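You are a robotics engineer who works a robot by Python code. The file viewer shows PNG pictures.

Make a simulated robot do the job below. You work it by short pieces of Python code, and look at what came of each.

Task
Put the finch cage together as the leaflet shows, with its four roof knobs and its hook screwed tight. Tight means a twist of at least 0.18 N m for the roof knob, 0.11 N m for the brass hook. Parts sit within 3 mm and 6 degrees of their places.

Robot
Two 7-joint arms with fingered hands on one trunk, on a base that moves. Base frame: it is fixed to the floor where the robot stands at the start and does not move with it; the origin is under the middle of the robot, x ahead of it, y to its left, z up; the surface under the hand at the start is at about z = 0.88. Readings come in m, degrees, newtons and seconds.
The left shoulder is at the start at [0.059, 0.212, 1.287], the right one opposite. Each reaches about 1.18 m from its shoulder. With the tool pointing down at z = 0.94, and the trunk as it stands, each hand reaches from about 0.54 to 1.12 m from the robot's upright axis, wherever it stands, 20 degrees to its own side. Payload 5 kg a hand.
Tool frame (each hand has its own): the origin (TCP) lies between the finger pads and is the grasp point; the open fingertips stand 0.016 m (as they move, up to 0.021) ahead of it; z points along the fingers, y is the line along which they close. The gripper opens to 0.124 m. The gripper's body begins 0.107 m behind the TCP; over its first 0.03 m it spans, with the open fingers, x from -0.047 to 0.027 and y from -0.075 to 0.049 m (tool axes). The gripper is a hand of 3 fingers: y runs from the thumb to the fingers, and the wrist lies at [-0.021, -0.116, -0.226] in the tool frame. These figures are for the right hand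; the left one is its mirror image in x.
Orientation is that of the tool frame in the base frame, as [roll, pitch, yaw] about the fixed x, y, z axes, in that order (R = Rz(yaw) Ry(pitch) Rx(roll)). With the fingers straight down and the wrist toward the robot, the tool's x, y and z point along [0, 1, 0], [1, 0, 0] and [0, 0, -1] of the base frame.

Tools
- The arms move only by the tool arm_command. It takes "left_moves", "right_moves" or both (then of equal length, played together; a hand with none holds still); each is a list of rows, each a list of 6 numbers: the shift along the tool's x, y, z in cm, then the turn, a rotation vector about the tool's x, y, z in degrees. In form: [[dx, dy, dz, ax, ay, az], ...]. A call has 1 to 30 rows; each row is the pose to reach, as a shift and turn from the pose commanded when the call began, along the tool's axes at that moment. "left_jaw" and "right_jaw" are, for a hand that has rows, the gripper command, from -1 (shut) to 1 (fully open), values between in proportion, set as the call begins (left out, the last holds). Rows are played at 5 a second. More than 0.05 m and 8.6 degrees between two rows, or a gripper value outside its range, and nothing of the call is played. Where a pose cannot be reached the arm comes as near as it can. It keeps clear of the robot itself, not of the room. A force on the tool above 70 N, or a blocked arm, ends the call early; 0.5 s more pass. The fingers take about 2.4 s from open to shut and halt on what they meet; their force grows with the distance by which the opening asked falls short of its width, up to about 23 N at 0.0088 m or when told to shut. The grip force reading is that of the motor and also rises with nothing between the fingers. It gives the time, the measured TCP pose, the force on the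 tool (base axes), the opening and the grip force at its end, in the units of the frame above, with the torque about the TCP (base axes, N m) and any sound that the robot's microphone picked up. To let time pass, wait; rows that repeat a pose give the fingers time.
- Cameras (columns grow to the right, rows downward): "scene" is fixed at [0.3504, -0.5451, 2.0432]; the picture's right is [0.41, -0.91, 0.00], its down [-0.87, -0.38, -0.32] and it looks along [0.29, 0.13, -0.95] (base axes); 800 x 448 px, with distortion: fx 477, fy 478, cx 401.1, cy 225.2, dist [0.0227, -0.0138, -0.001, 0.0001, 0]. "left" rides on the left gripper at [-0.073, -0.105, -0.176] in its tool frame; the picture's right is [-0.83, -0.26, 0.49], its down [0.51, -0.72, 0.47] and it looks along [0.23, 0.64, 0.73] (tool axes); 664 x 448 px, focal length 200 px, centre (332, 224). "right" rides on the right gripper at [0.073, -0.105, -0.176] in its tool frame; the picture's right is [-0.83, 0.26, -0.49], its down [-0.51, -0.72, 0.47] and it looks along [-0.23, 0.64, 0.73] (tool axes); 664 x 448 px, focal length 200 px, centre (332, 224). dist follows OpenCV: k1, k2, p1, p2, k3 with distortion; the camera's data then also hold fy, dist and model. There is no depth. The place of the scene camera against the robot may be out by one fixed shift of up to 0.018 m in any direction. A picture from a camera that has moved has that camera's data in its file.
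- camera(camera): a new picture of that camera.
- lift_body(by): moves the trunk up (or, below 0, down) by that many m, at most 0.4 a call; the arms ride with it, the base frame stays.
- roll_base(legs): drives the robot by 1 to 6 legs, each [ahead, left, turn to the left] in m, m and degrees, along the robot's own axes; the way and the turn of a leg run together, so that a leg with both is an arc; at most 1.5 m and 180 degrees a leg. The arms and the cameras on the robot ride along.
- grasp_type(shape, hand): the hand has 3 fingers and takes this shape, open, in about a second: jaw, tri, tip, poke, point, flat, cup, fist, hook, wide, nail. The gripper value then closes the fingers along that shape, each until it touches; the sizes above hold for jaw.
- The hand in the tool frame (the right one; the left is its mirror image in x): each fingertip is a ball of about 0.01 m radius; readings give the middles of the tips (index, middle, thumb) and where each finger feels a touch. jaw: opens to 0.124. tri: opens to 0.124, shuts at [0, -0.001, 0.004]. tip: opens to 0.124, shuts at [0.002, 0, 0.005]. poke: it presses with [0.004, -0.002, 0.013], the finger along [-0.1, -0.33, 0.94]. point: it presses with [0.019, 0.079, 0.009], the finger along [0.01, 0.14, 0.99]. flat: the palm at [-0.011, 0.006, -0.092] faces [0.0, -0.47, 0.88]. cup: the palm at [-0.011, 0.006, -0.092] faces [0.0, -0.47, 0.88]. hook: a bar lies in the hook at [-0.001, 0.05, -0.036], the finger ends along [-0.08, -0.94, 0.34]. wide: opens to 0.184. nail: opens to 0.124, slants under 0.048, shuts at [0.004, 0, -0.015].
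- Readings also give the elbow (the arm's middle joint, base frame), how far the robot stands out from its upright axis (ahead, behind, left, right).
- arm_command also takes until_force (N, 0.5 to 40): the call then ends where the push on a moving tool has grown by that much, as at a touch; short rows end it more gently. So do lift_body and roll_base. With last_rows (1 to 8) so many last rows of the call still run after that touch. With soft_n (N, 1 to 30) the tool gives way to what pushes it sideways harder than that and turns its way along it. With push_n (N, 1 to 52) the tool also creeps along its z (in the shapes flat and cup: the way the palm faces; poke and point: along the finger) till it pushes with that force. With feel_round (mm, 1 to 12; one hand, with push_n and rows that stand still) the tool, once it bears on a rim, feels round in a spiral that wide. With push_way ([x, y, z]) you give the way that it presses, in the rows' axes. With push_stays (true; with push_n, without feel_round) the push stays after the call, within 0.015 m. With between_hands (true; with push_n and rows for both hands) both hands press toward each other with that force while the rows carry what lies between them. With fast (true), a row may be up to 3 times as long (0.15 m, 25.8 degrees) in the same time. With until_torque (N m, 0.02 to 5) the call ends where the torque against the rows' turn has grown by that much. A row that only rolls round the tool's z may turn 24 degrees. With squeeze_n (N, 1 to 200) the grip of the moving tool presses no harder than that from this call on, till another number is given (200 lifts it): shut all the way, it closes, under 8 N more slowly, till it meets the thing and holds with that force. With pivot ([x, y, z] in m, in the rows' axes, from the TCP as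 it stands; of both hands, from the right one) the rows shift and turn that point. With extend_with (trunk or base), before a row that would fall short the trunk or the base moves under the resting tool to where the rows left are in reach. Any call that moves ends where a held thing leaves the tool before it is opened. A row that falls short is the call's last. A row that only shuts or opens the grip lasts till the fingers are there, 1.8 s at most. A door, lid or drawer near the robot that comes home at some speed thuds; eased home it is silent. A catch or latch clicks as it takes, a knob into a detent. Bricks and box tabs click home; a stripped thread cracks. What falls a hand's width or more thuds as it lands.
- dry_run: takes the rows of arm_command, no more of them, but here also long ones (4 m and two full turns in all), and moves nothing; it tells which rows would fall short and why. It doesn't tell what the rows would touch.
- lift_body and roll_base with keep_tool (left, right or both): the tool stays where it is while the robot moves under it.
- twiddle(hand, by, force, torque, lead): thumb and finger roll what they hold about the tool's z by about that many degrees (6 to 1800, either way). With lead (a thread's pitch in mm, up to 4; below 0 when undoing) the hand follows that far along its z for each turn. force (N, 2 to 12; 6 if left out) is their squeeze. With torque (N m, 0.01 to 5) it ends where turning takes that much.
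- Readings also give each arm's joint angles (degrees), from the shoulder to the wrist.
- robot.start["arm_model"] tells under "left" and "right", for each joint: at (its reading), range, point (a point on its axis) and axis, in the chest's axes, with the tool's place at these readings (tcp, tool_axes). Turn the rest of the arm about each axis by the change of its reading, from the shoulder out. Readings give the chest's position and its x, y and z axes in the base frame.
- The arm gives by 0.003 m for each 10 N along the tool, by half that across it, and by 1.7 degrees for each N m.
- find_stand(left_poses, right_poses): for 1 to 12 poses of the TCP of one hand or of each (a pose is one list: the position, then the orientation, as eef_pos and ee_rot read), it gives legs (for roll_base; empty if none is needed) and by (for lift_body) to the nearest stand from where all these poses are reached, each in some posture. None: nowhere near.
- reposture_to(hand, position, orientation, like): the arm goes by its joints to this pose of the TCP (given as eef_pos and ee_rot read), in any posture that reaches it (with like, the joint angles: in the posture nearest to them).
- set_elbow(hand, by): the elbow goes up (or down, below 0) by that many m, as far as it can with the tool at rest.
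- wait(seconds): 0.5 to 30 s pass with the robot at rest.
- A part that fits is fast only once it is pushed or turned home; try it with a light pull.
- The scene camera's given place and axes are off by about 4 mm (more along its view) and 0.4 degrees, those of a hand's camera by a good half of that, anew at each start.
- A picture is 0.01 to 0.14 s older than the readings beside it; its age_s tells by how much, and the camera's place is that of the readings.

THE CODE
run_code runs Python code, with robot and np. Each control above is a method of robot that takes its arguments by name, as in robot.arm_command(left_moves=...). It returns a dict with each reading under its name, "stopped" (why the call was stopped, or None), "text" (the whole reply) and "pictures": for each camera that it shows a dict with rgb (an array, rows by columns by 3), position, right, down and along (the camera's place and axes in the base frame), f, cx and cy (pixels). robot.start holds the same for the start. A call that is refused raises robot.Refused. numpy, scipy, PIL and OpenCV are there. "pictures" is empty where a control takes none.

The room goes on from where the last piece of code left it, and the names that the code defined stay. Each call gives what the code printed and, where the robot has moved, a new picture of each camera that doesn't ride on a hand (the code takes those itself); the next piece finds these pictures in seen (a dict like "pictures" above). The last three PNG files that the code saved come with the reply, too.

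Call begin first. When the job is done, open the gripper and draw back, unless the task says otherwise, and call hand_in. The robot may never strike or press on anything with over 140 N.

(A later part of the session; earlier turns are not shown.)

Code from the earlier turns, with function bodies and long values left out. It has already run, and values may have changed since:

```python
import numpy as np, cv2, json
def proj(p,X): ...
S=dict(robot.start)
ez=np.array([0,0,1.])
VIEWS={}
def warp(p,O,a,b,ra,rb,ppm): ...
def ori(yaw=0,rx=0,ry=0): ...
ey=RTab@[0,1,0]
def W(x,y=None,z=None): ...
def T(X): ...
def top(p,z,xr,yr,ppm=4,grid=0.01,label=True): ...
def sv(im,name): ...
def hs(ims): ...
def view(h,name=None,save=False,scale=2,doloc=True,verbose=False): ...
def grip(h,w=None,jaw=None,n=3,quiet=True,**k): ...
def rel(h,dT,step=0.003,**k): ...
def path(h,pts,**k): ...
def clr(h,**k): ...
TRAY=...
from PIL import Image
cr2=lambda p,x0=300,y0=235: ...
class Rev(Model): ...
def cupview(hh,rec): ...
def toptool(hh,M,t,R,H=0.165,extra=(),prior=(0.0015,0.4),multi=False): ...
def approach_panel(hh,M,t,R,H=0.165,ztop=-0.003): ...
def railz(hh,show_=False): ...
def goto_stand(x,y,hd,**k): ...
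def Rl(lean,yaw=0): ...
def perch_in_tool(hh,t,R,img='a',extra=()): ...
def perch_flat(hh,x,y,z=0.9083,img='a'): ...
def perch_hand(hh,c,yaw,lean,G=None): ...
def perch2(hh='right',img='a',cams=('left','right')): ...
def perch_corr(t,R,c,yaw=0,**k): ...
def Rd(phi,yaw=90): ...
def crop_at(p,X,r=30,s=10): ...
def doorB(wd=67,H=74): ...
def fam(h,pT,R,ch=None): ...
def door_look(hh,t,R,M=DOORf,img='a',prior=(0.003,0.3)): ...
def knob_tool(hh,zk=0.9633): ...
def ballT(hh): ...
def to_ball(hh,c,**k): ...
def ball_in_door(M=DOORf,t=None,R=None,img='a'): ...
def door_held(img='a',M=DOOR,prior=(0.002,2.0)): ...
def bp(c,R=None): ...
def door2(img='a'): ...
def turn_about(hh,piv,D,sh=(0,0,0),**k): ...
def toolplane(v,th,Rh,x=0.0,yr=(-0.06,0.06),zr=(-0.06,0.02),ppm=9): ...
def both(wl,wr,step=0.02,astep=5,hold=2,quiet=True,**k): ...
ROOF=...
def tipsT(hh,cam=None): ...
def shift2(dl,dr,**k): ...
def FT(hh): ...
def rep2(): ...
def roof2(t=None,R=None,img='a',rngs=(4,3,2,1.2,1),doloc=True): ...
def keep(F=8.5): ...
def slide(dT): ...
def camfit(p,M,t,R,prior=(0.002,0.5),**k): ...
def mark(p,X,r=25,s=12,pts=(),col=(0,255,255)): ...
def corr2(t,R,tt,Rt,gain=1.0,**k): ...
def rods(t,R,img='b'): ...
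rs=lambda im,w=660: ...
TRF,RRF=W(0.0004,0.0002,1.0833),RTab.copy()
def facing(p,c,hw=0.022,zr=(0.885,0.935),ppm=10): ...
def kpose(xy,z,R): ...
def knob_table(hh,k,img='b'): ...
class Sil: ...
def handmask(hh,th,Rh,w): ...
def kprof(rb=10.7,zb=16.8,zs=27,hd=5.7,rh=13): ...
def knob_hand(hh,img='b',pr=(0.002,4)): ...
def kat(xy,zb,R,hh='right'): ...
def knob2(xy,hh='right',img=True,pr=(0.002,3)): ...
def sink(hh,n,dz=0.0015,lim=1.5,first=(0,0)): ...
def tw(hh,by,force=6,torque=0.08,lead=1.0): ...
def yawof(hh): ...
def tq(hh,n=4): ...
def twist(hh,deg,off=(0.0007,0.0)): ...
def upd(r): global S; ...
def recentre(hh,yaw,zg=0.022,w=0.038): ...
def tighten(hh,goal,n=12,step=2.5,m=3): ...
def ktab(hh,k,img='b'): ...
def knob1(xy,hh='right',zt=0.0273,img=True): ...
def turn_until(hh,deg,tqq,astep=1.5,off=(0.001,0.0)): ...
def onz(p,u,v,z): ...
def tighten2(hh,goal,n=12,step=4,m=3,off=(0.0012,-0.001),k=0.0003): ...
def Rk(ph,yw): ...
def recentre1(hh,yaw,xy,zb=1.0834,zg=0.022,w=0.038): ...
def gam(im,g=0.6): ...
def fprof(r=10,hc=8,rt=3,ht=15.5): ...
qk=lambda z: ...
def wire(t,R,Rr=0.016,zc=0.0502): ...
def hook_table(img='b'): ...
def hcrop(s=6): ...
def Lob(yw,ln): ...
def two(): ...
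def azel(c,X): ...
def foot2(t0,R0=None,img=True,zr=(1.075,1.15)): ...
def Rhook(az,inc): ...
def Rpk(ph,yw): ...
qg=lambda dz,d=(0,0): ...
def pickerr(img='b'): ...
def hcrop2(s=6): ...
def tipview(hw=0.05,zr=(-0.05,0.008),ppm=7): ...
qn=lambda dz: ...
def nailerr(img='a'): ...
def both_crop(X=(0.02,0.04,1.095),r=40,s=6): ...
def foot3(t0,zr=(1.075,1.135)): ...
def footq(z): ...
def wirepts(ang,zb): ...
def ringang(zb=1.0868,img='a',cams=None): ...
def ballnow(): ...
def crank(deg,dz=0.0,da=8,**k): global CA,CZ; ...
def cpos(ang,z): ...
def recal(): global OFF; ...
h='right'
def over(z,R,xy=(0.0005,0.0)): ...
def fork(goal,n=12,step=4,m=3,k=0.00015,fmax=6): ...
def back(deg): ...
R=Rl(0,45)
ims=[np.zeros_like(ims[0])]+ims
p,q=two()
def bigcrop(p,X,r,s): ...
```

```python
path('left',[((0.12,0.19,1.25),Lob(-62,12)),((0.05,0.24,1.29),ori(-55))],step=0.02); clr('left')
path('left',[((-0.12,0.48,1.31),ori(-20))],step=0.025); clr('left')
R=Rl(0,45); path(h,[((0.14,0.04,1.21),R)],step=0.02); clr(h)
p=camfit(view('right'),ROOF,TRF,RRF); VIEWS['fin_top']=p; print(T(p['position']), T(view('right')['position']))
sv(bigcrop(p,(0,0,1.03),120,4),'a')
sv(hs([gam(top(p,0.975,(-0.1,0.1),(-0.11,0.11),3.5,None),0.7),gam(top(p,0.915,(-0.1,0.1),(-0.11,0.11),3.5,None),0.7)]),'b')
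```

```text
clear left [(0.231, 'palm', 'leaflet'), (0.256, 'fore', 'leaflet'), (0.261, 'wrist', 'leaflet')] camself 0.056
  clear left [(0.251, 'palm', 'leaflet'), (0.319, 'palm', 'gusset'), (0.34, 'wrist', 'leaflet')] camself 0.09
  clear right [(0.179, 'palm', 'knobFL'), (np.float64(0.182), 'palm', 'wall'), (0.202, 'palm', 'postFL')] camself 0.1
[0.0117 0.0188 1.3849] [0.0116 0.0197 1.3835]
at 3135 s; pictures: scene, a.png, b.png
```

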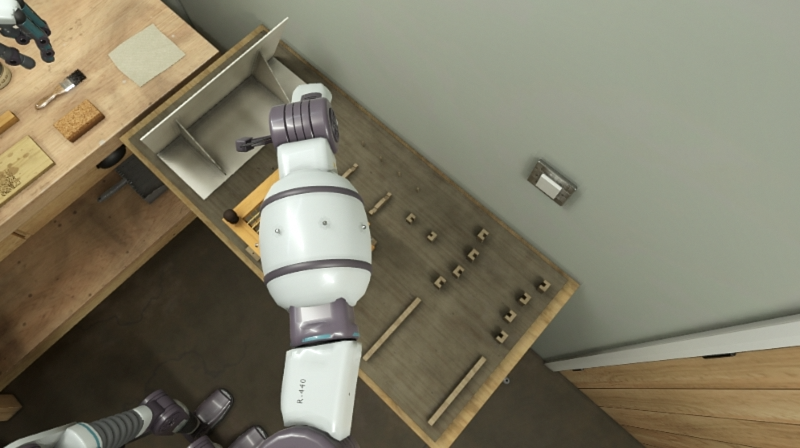

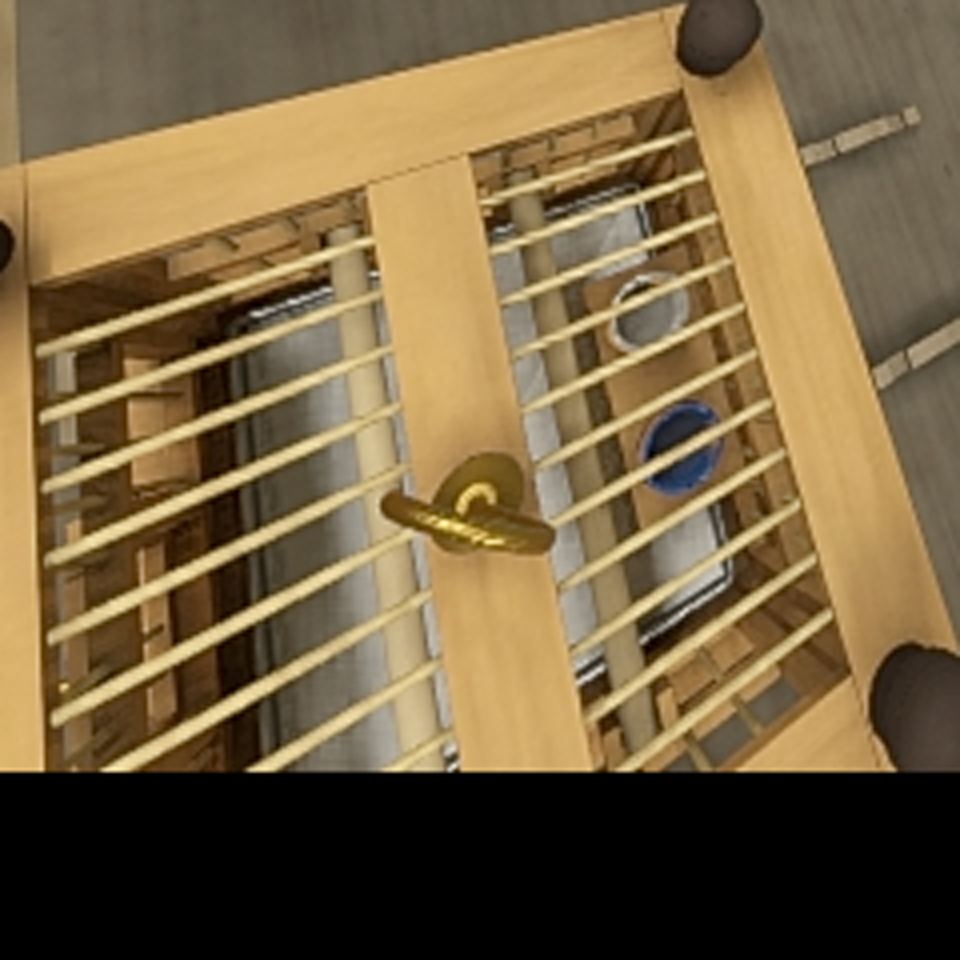

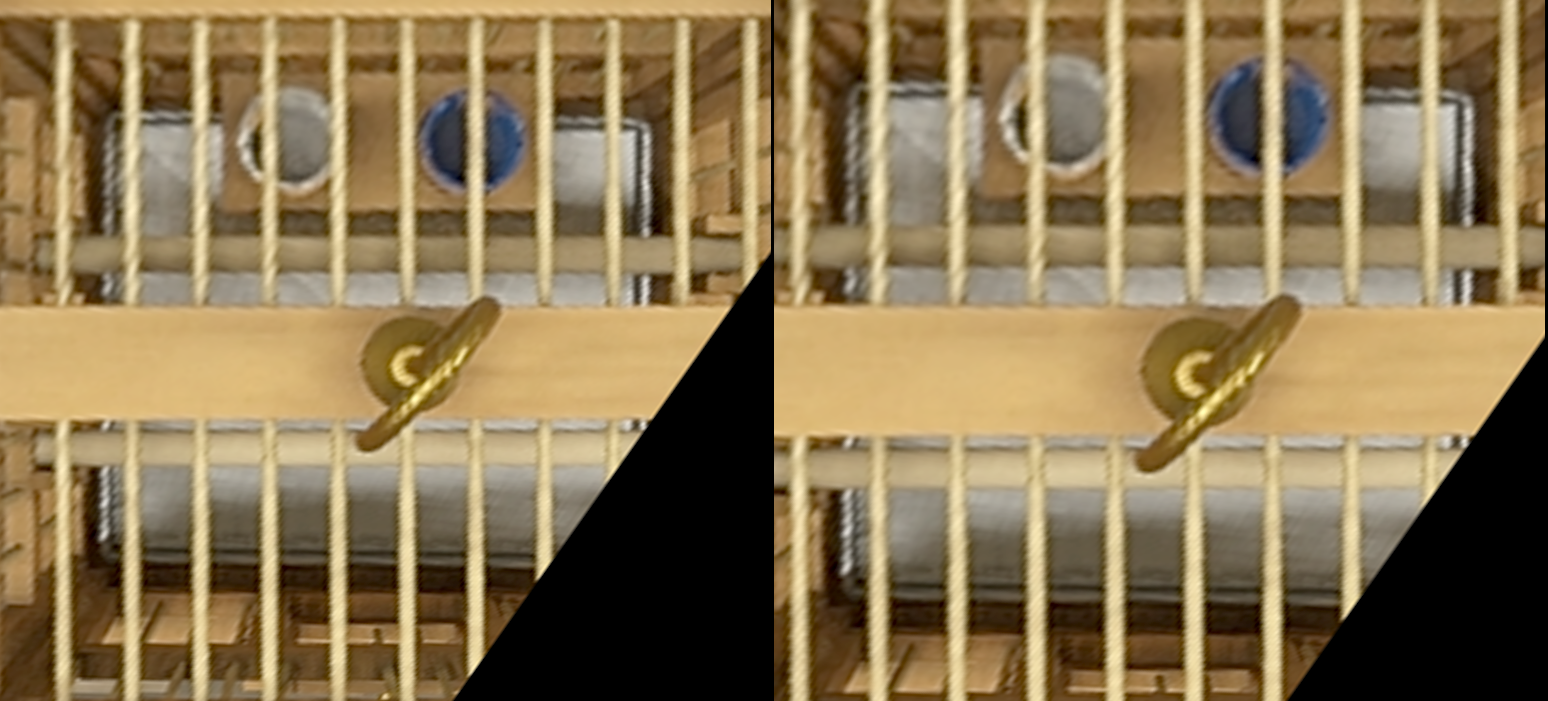

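```python
print(TRAY.p.min(0),TRAY.p.max(0))
R=Rl(0,45); path(h,[((0.09,0.02,1.21),R)],step=0.02)
p2=camfit(view('right'),ROOF,TRF,RRF); VIEWS['fin_top2']=p2; print(T(p2['position']))
zr=T(W(0,0,0.9072))[2]+TRAY.p[:,2].max(); print(zr)
ims=[]
for c_ in (p,p2):
    im=gam(top(c_,zr,(-0.09,0.09),(-0.1,0.1),4,None),0.7).copy()
    hx,hy=sorted([TRAY.p[:,0].max(),TRAY.p[:,1].max()])
    cv2.rectangle(im,(int((0.1-hy)*4000),int((0.09-hx)*4000)),(int((0.1+hy)*4000),int((0.09+hx)*4000)),(255,0,255),1); ims.append(im)
sv(hs(ims),'a')
```

```text
[-0.0727 -0.0875  0.012 ] [0.0727 0.0875 0.012 ]
[-0.0374 -0.0005  1.3838]
0.9192
at 3136 s; pictures: scene, a.png
```

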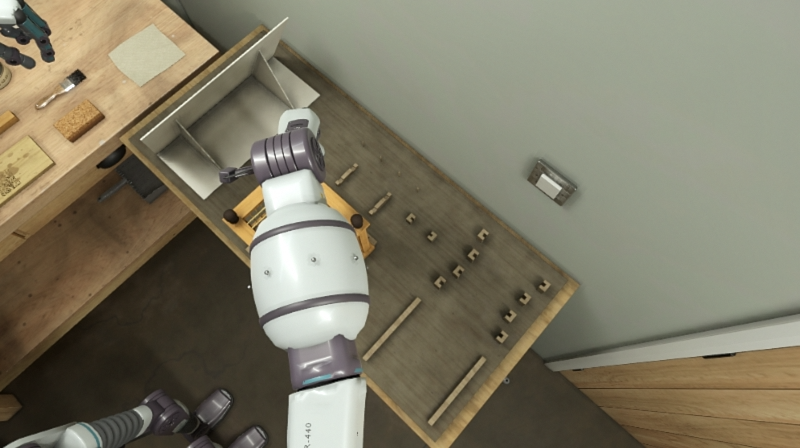

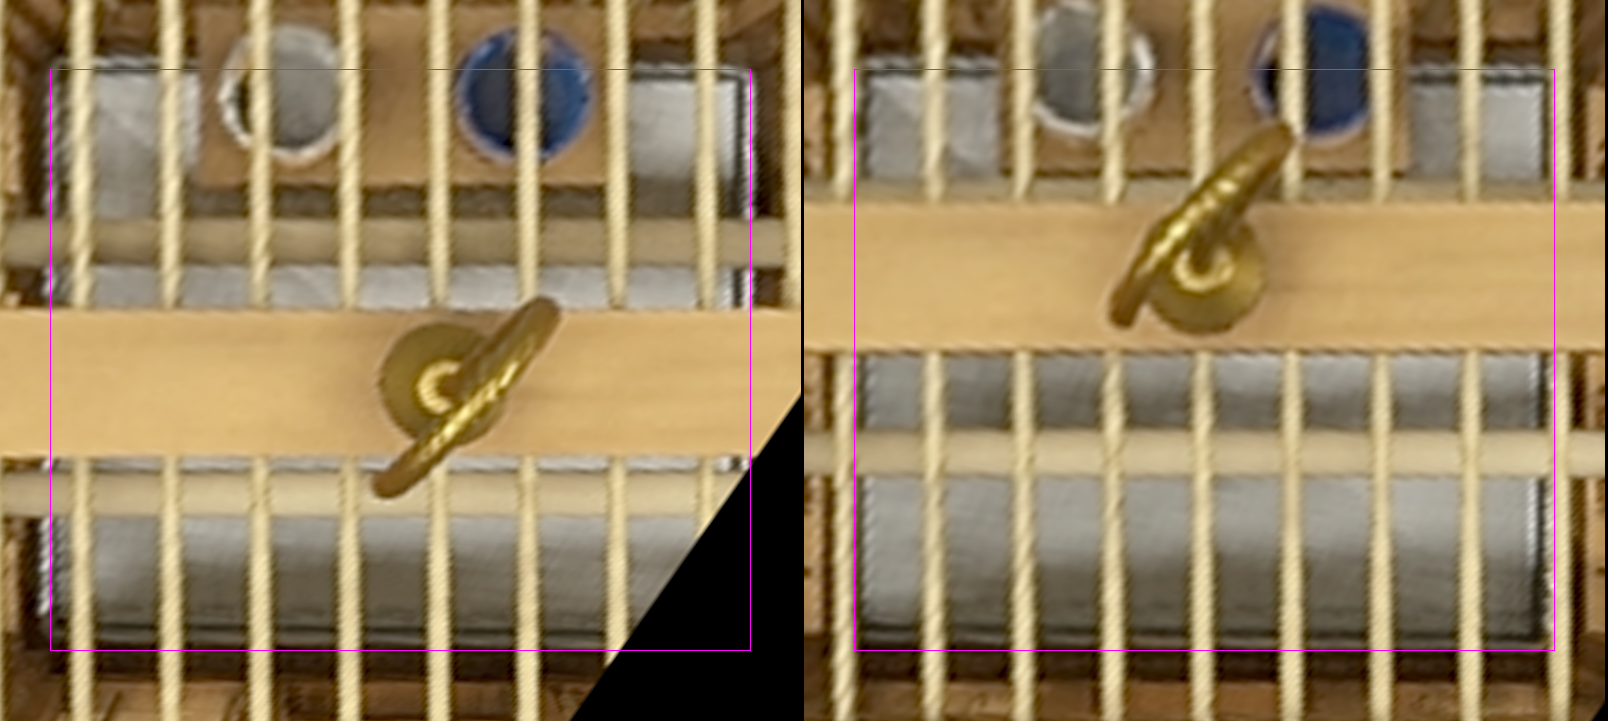

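```python
R=Rl(0,45); path(h,[((-0.02,-0.10,1.22),R),((-0.19,-0.12,1.22),R)],step=0.025); clr(h)
path(h,[((-0.19,-0.12,1.06),Rl(0,40))],step=0.02); clr(h)
p3=camfit(view('right'),ROOF,TRF,RRF); VIEWS['fin_front']=p3
sv(bigcrop(p3,(-0.05,0,1.0),110,5),'a')
im=gam(warp(p3,W(-0.094,0,0),-ey,-ez,(-0.13,0.13),(-1.13,-0.885),4),0.75).copy(); sv(im,'b')
```

```text
clear right [(0.187, 'palm', 'knobNR'), (0.21, 'palm', 'postNR'), (0.217, 'palm', 'roof')] camself 0.122
  clear right [(0.05, 'palm', 'knobNR'), (0.069, 'palm', 'roof'), (0.073, 'palm', 'postNR')] camself 0.135
at 3142 s; pictures: scene, a.png, b.png
```

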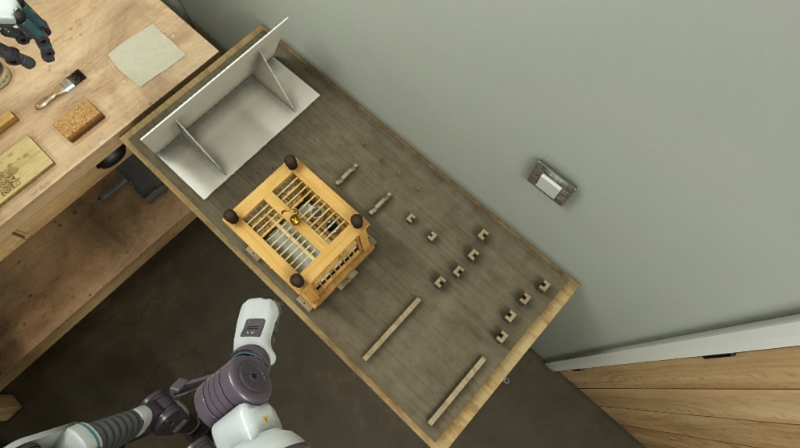

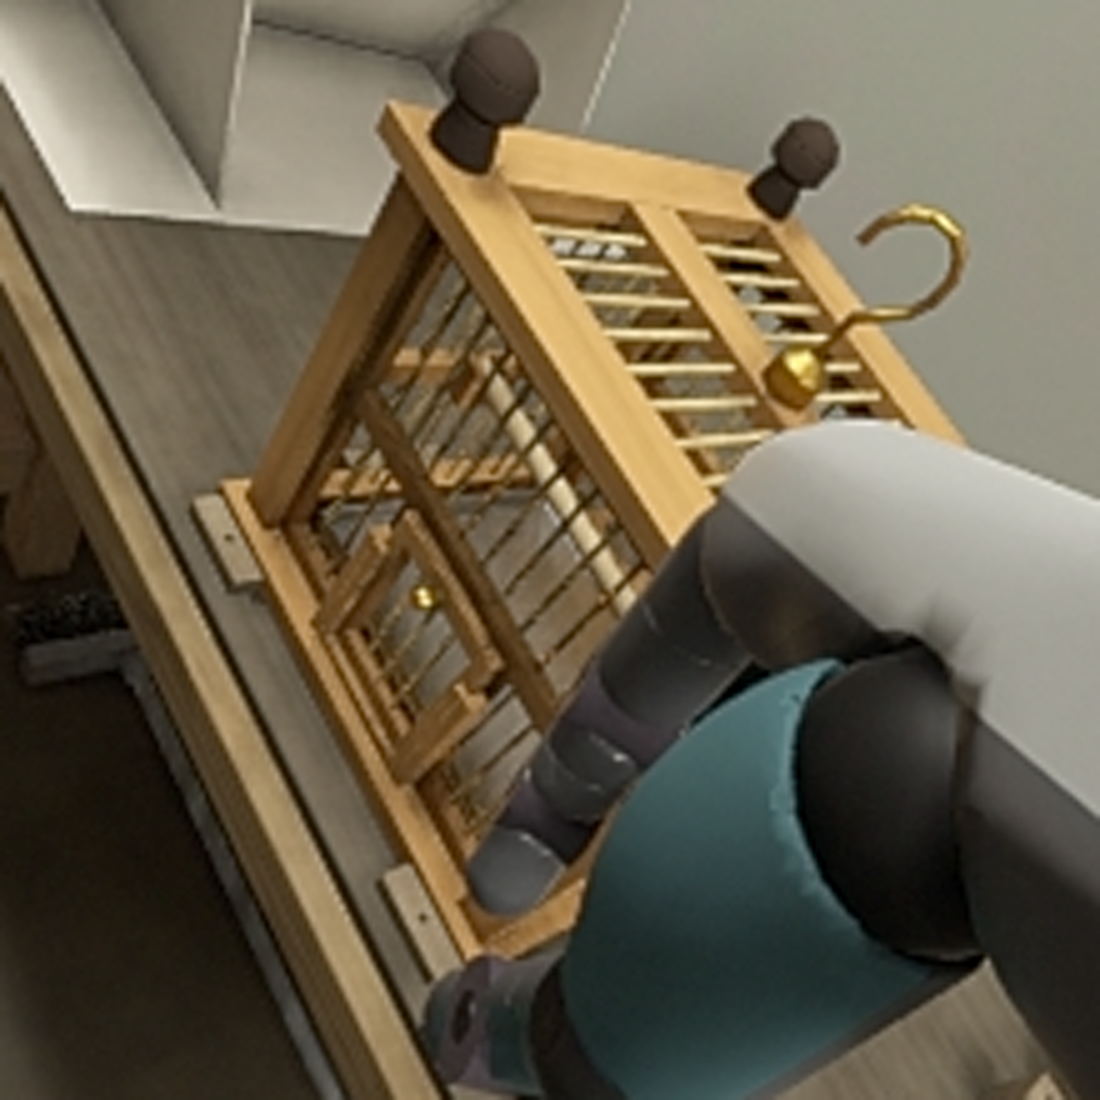

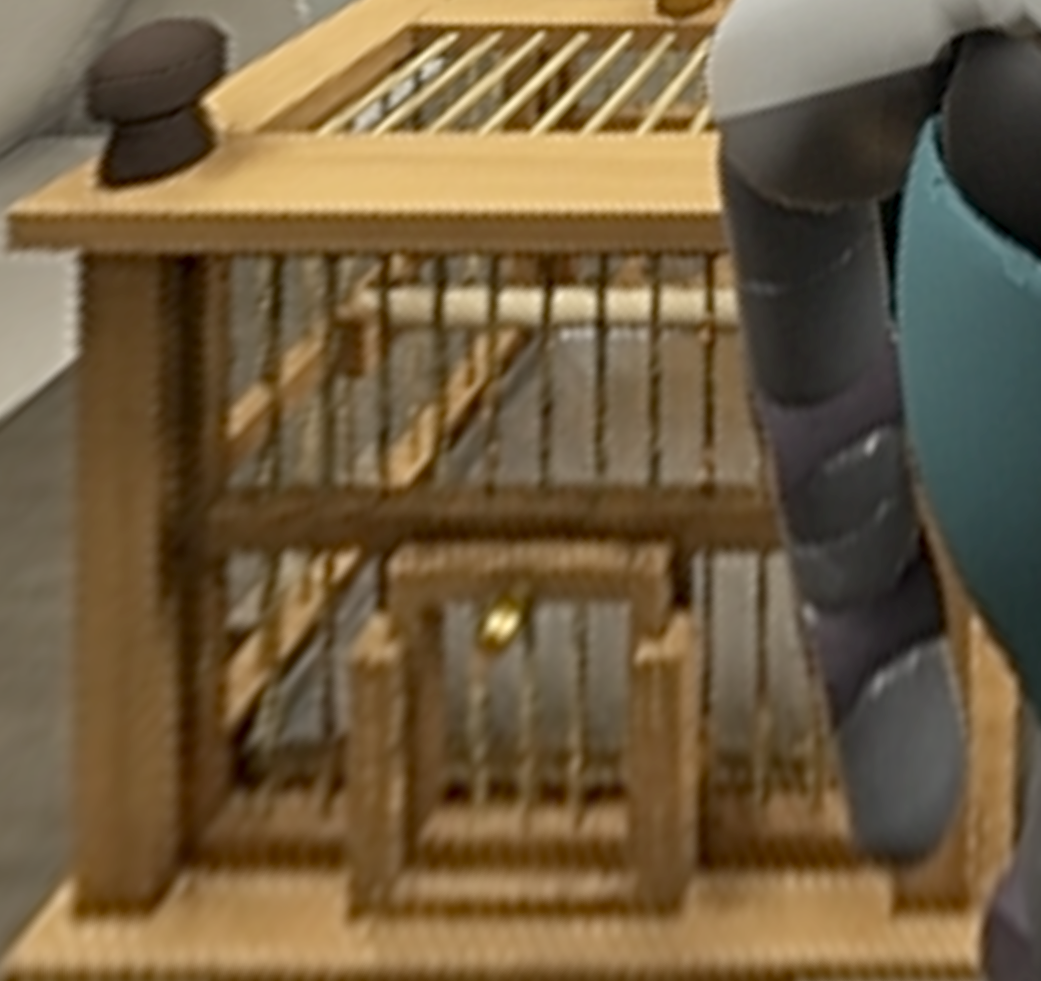

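```python
path(h,[((-0.22,-0.15,1.15),Rl(0,40)),((-0.24,-0.36,1.25),Rl(0,25))],step=0.025); clr(h)
grip('right',jaw=1,n=12); grip('left',jaw=1,n=12)
print(tq('right',2),tq('left',2),S['right_gripper_width'],S['left_gripper_width']); clr('left')
s1=robot.camera(camera='scene')['pictures']['scene']['rgb']; s0=robot.start['pictures']['scene']['rgb']
sv(np.vstack([cv2.resize(s0,None,fx=1.6,fy=1.6,interpolation=cv2.INTER_CUBIC),cv2.resize(s1,None,fx=1.6,fy=1.6,interpolation=cv2.INTER_CUBIC)]),'a')
pr=view('right'); pl=view('left'); sv(hs([gam(pl['rgb'],0.8),gam(pr['rgb'],0.8)]),'b')
print(list(robot.start['pictures'].keys()))
```

```text
clear right [(0.328, 'palm', 'knobNR'), (0.342, 'palm', 'roof'), (0.351, 'palm', 'postNR')] camself 0.106
(array([-0.003, -0.006, -0.035]), array([0. , 0.2, 0.1])) (array([0.021, 0.017, 0.02 ]), array([ 0.2,  0.1, -0. ])) 0.1149 0.1154
  clear left [(0.252, 'palm', 'leaflet'), (0.32, 'palm', 'gusset'), (0.341, 'wrist', 'leaflet')] camself 0.09
['scene', 'right', 'left']
at 3165 s; pictures: scene, a.png, b.png
```

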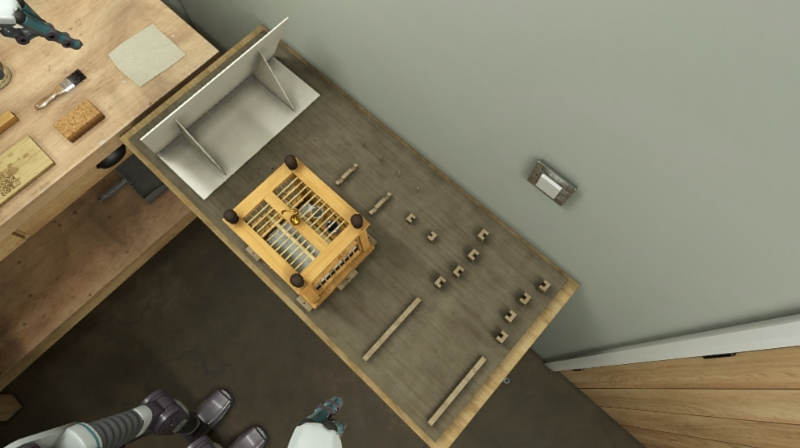

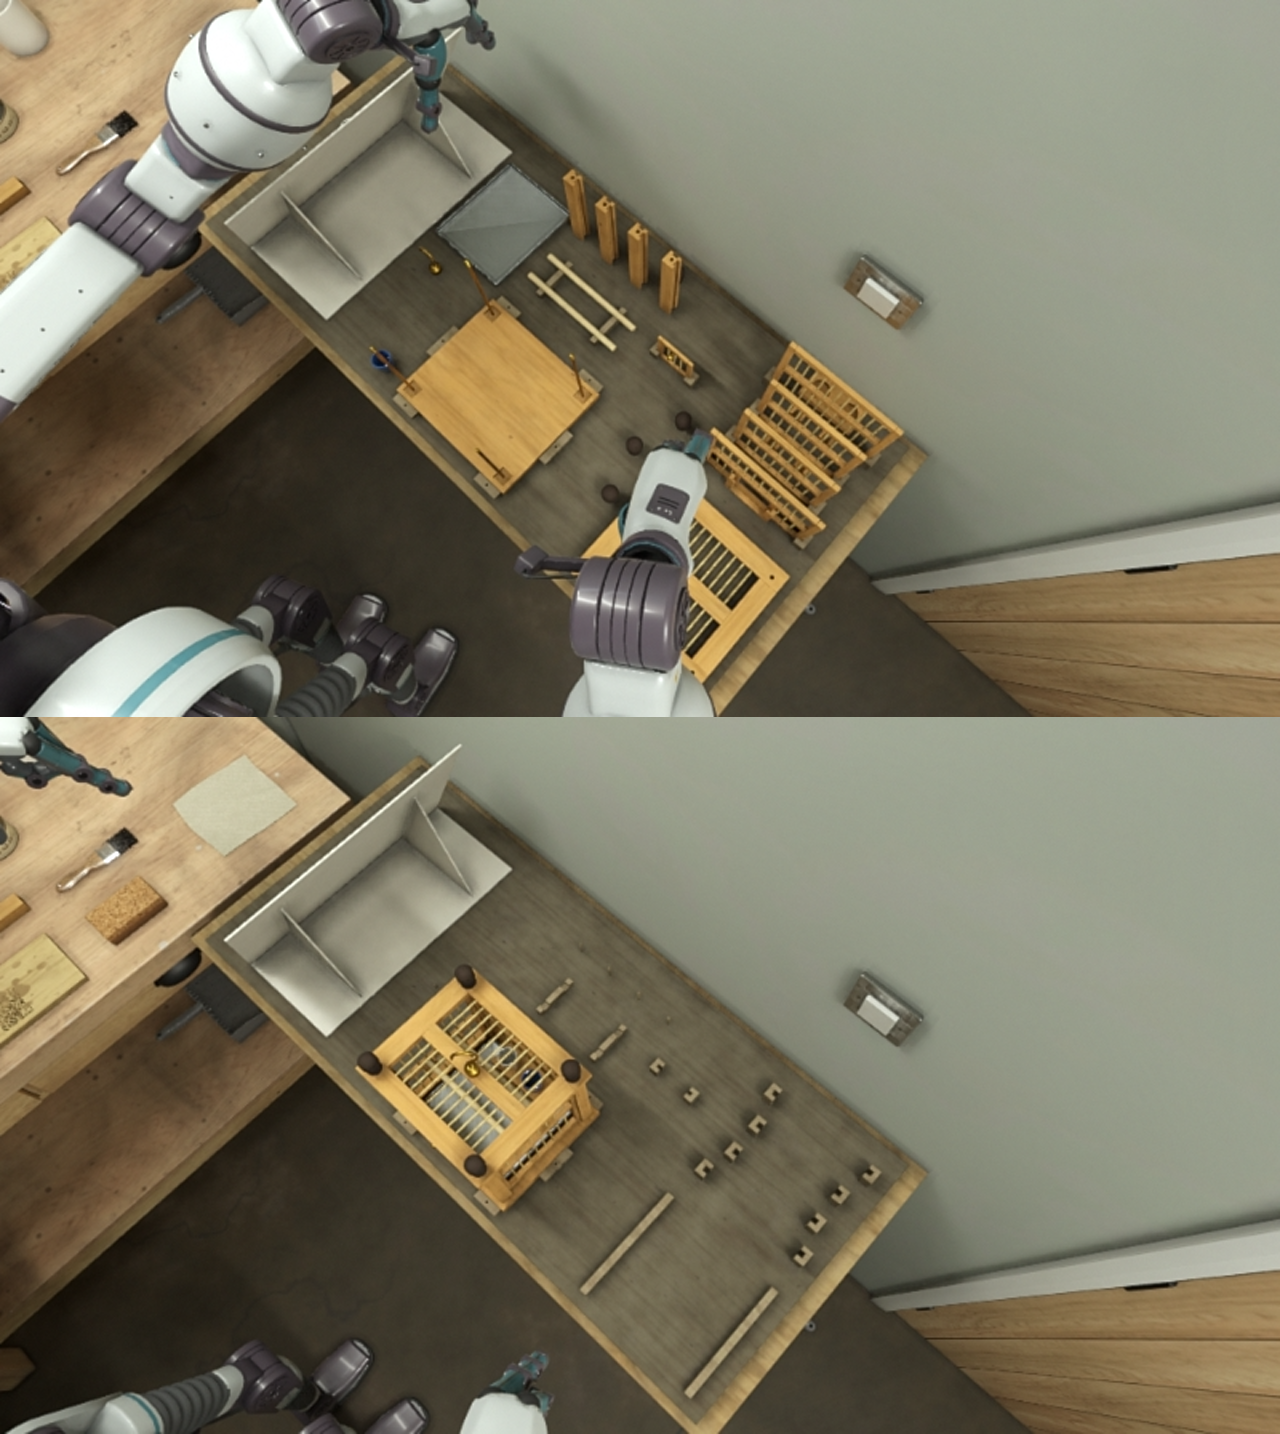

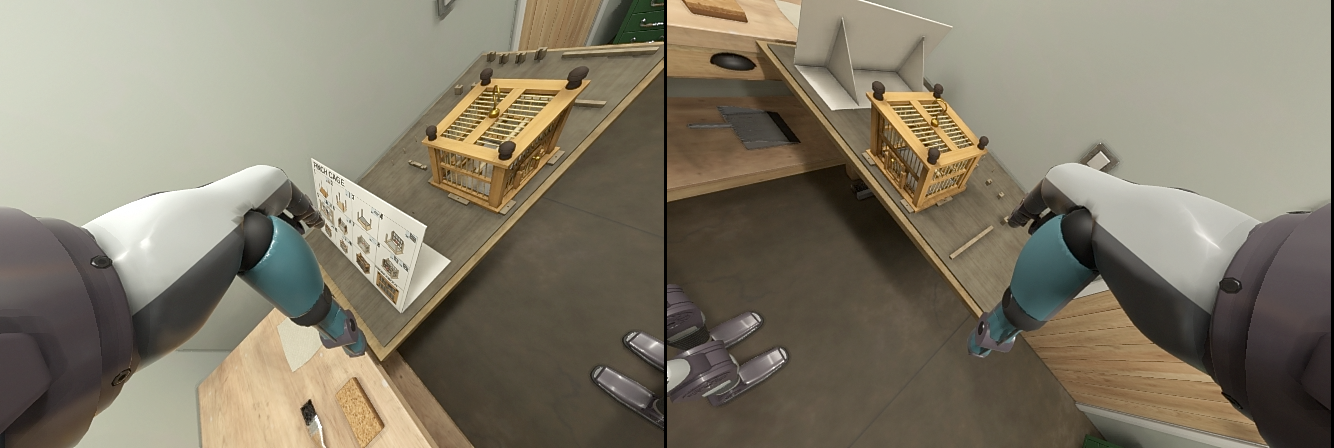

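```python
path('left',[((-0.24,0.33,1.31),ori(-20))],step=0.025); clr('left')
s1=robot.camera(camera='scene')['pictures']['scene']['rgb']
z=lambda im,b,s: cv2.resize(im[b[1]:b[3],b[0]:b[2]],None,fx=s,fy=s,interpolation=cv2.INTER_CUBIC)
sv(np.vstack([np.hstack([z(i,(0,0,200,200),3),z(i,(500,135,600,235),6)]) for i in (s0,s1)]),'a')
```

```text
clear left [(0.247, 'palm', 'leaflet'), (0.349, 'wrist', 'leaflet'), (0.354, 'palm', 'gusset')] camself 0.119
at 3170 s; pictures: scene, a.png
```

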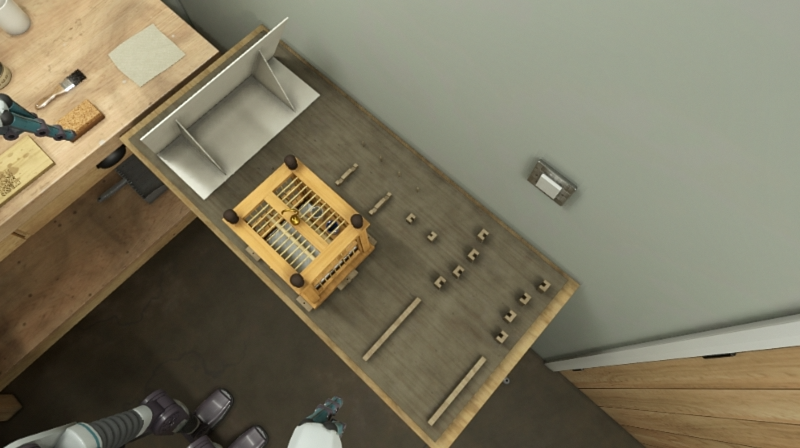

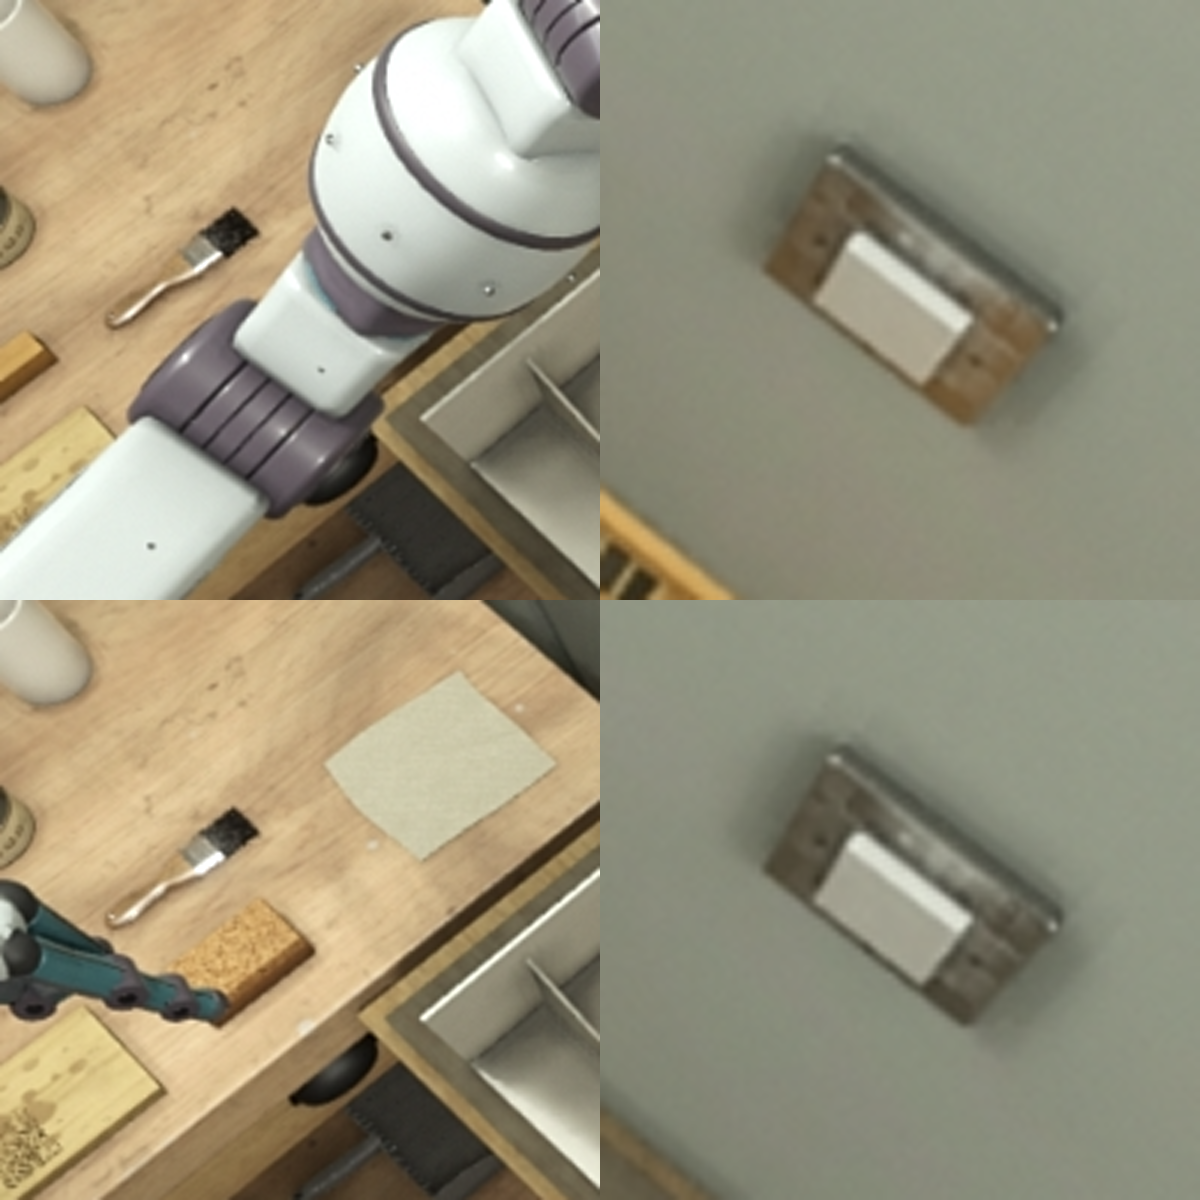

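Request:
hand_in()

```text
Handed in.
```

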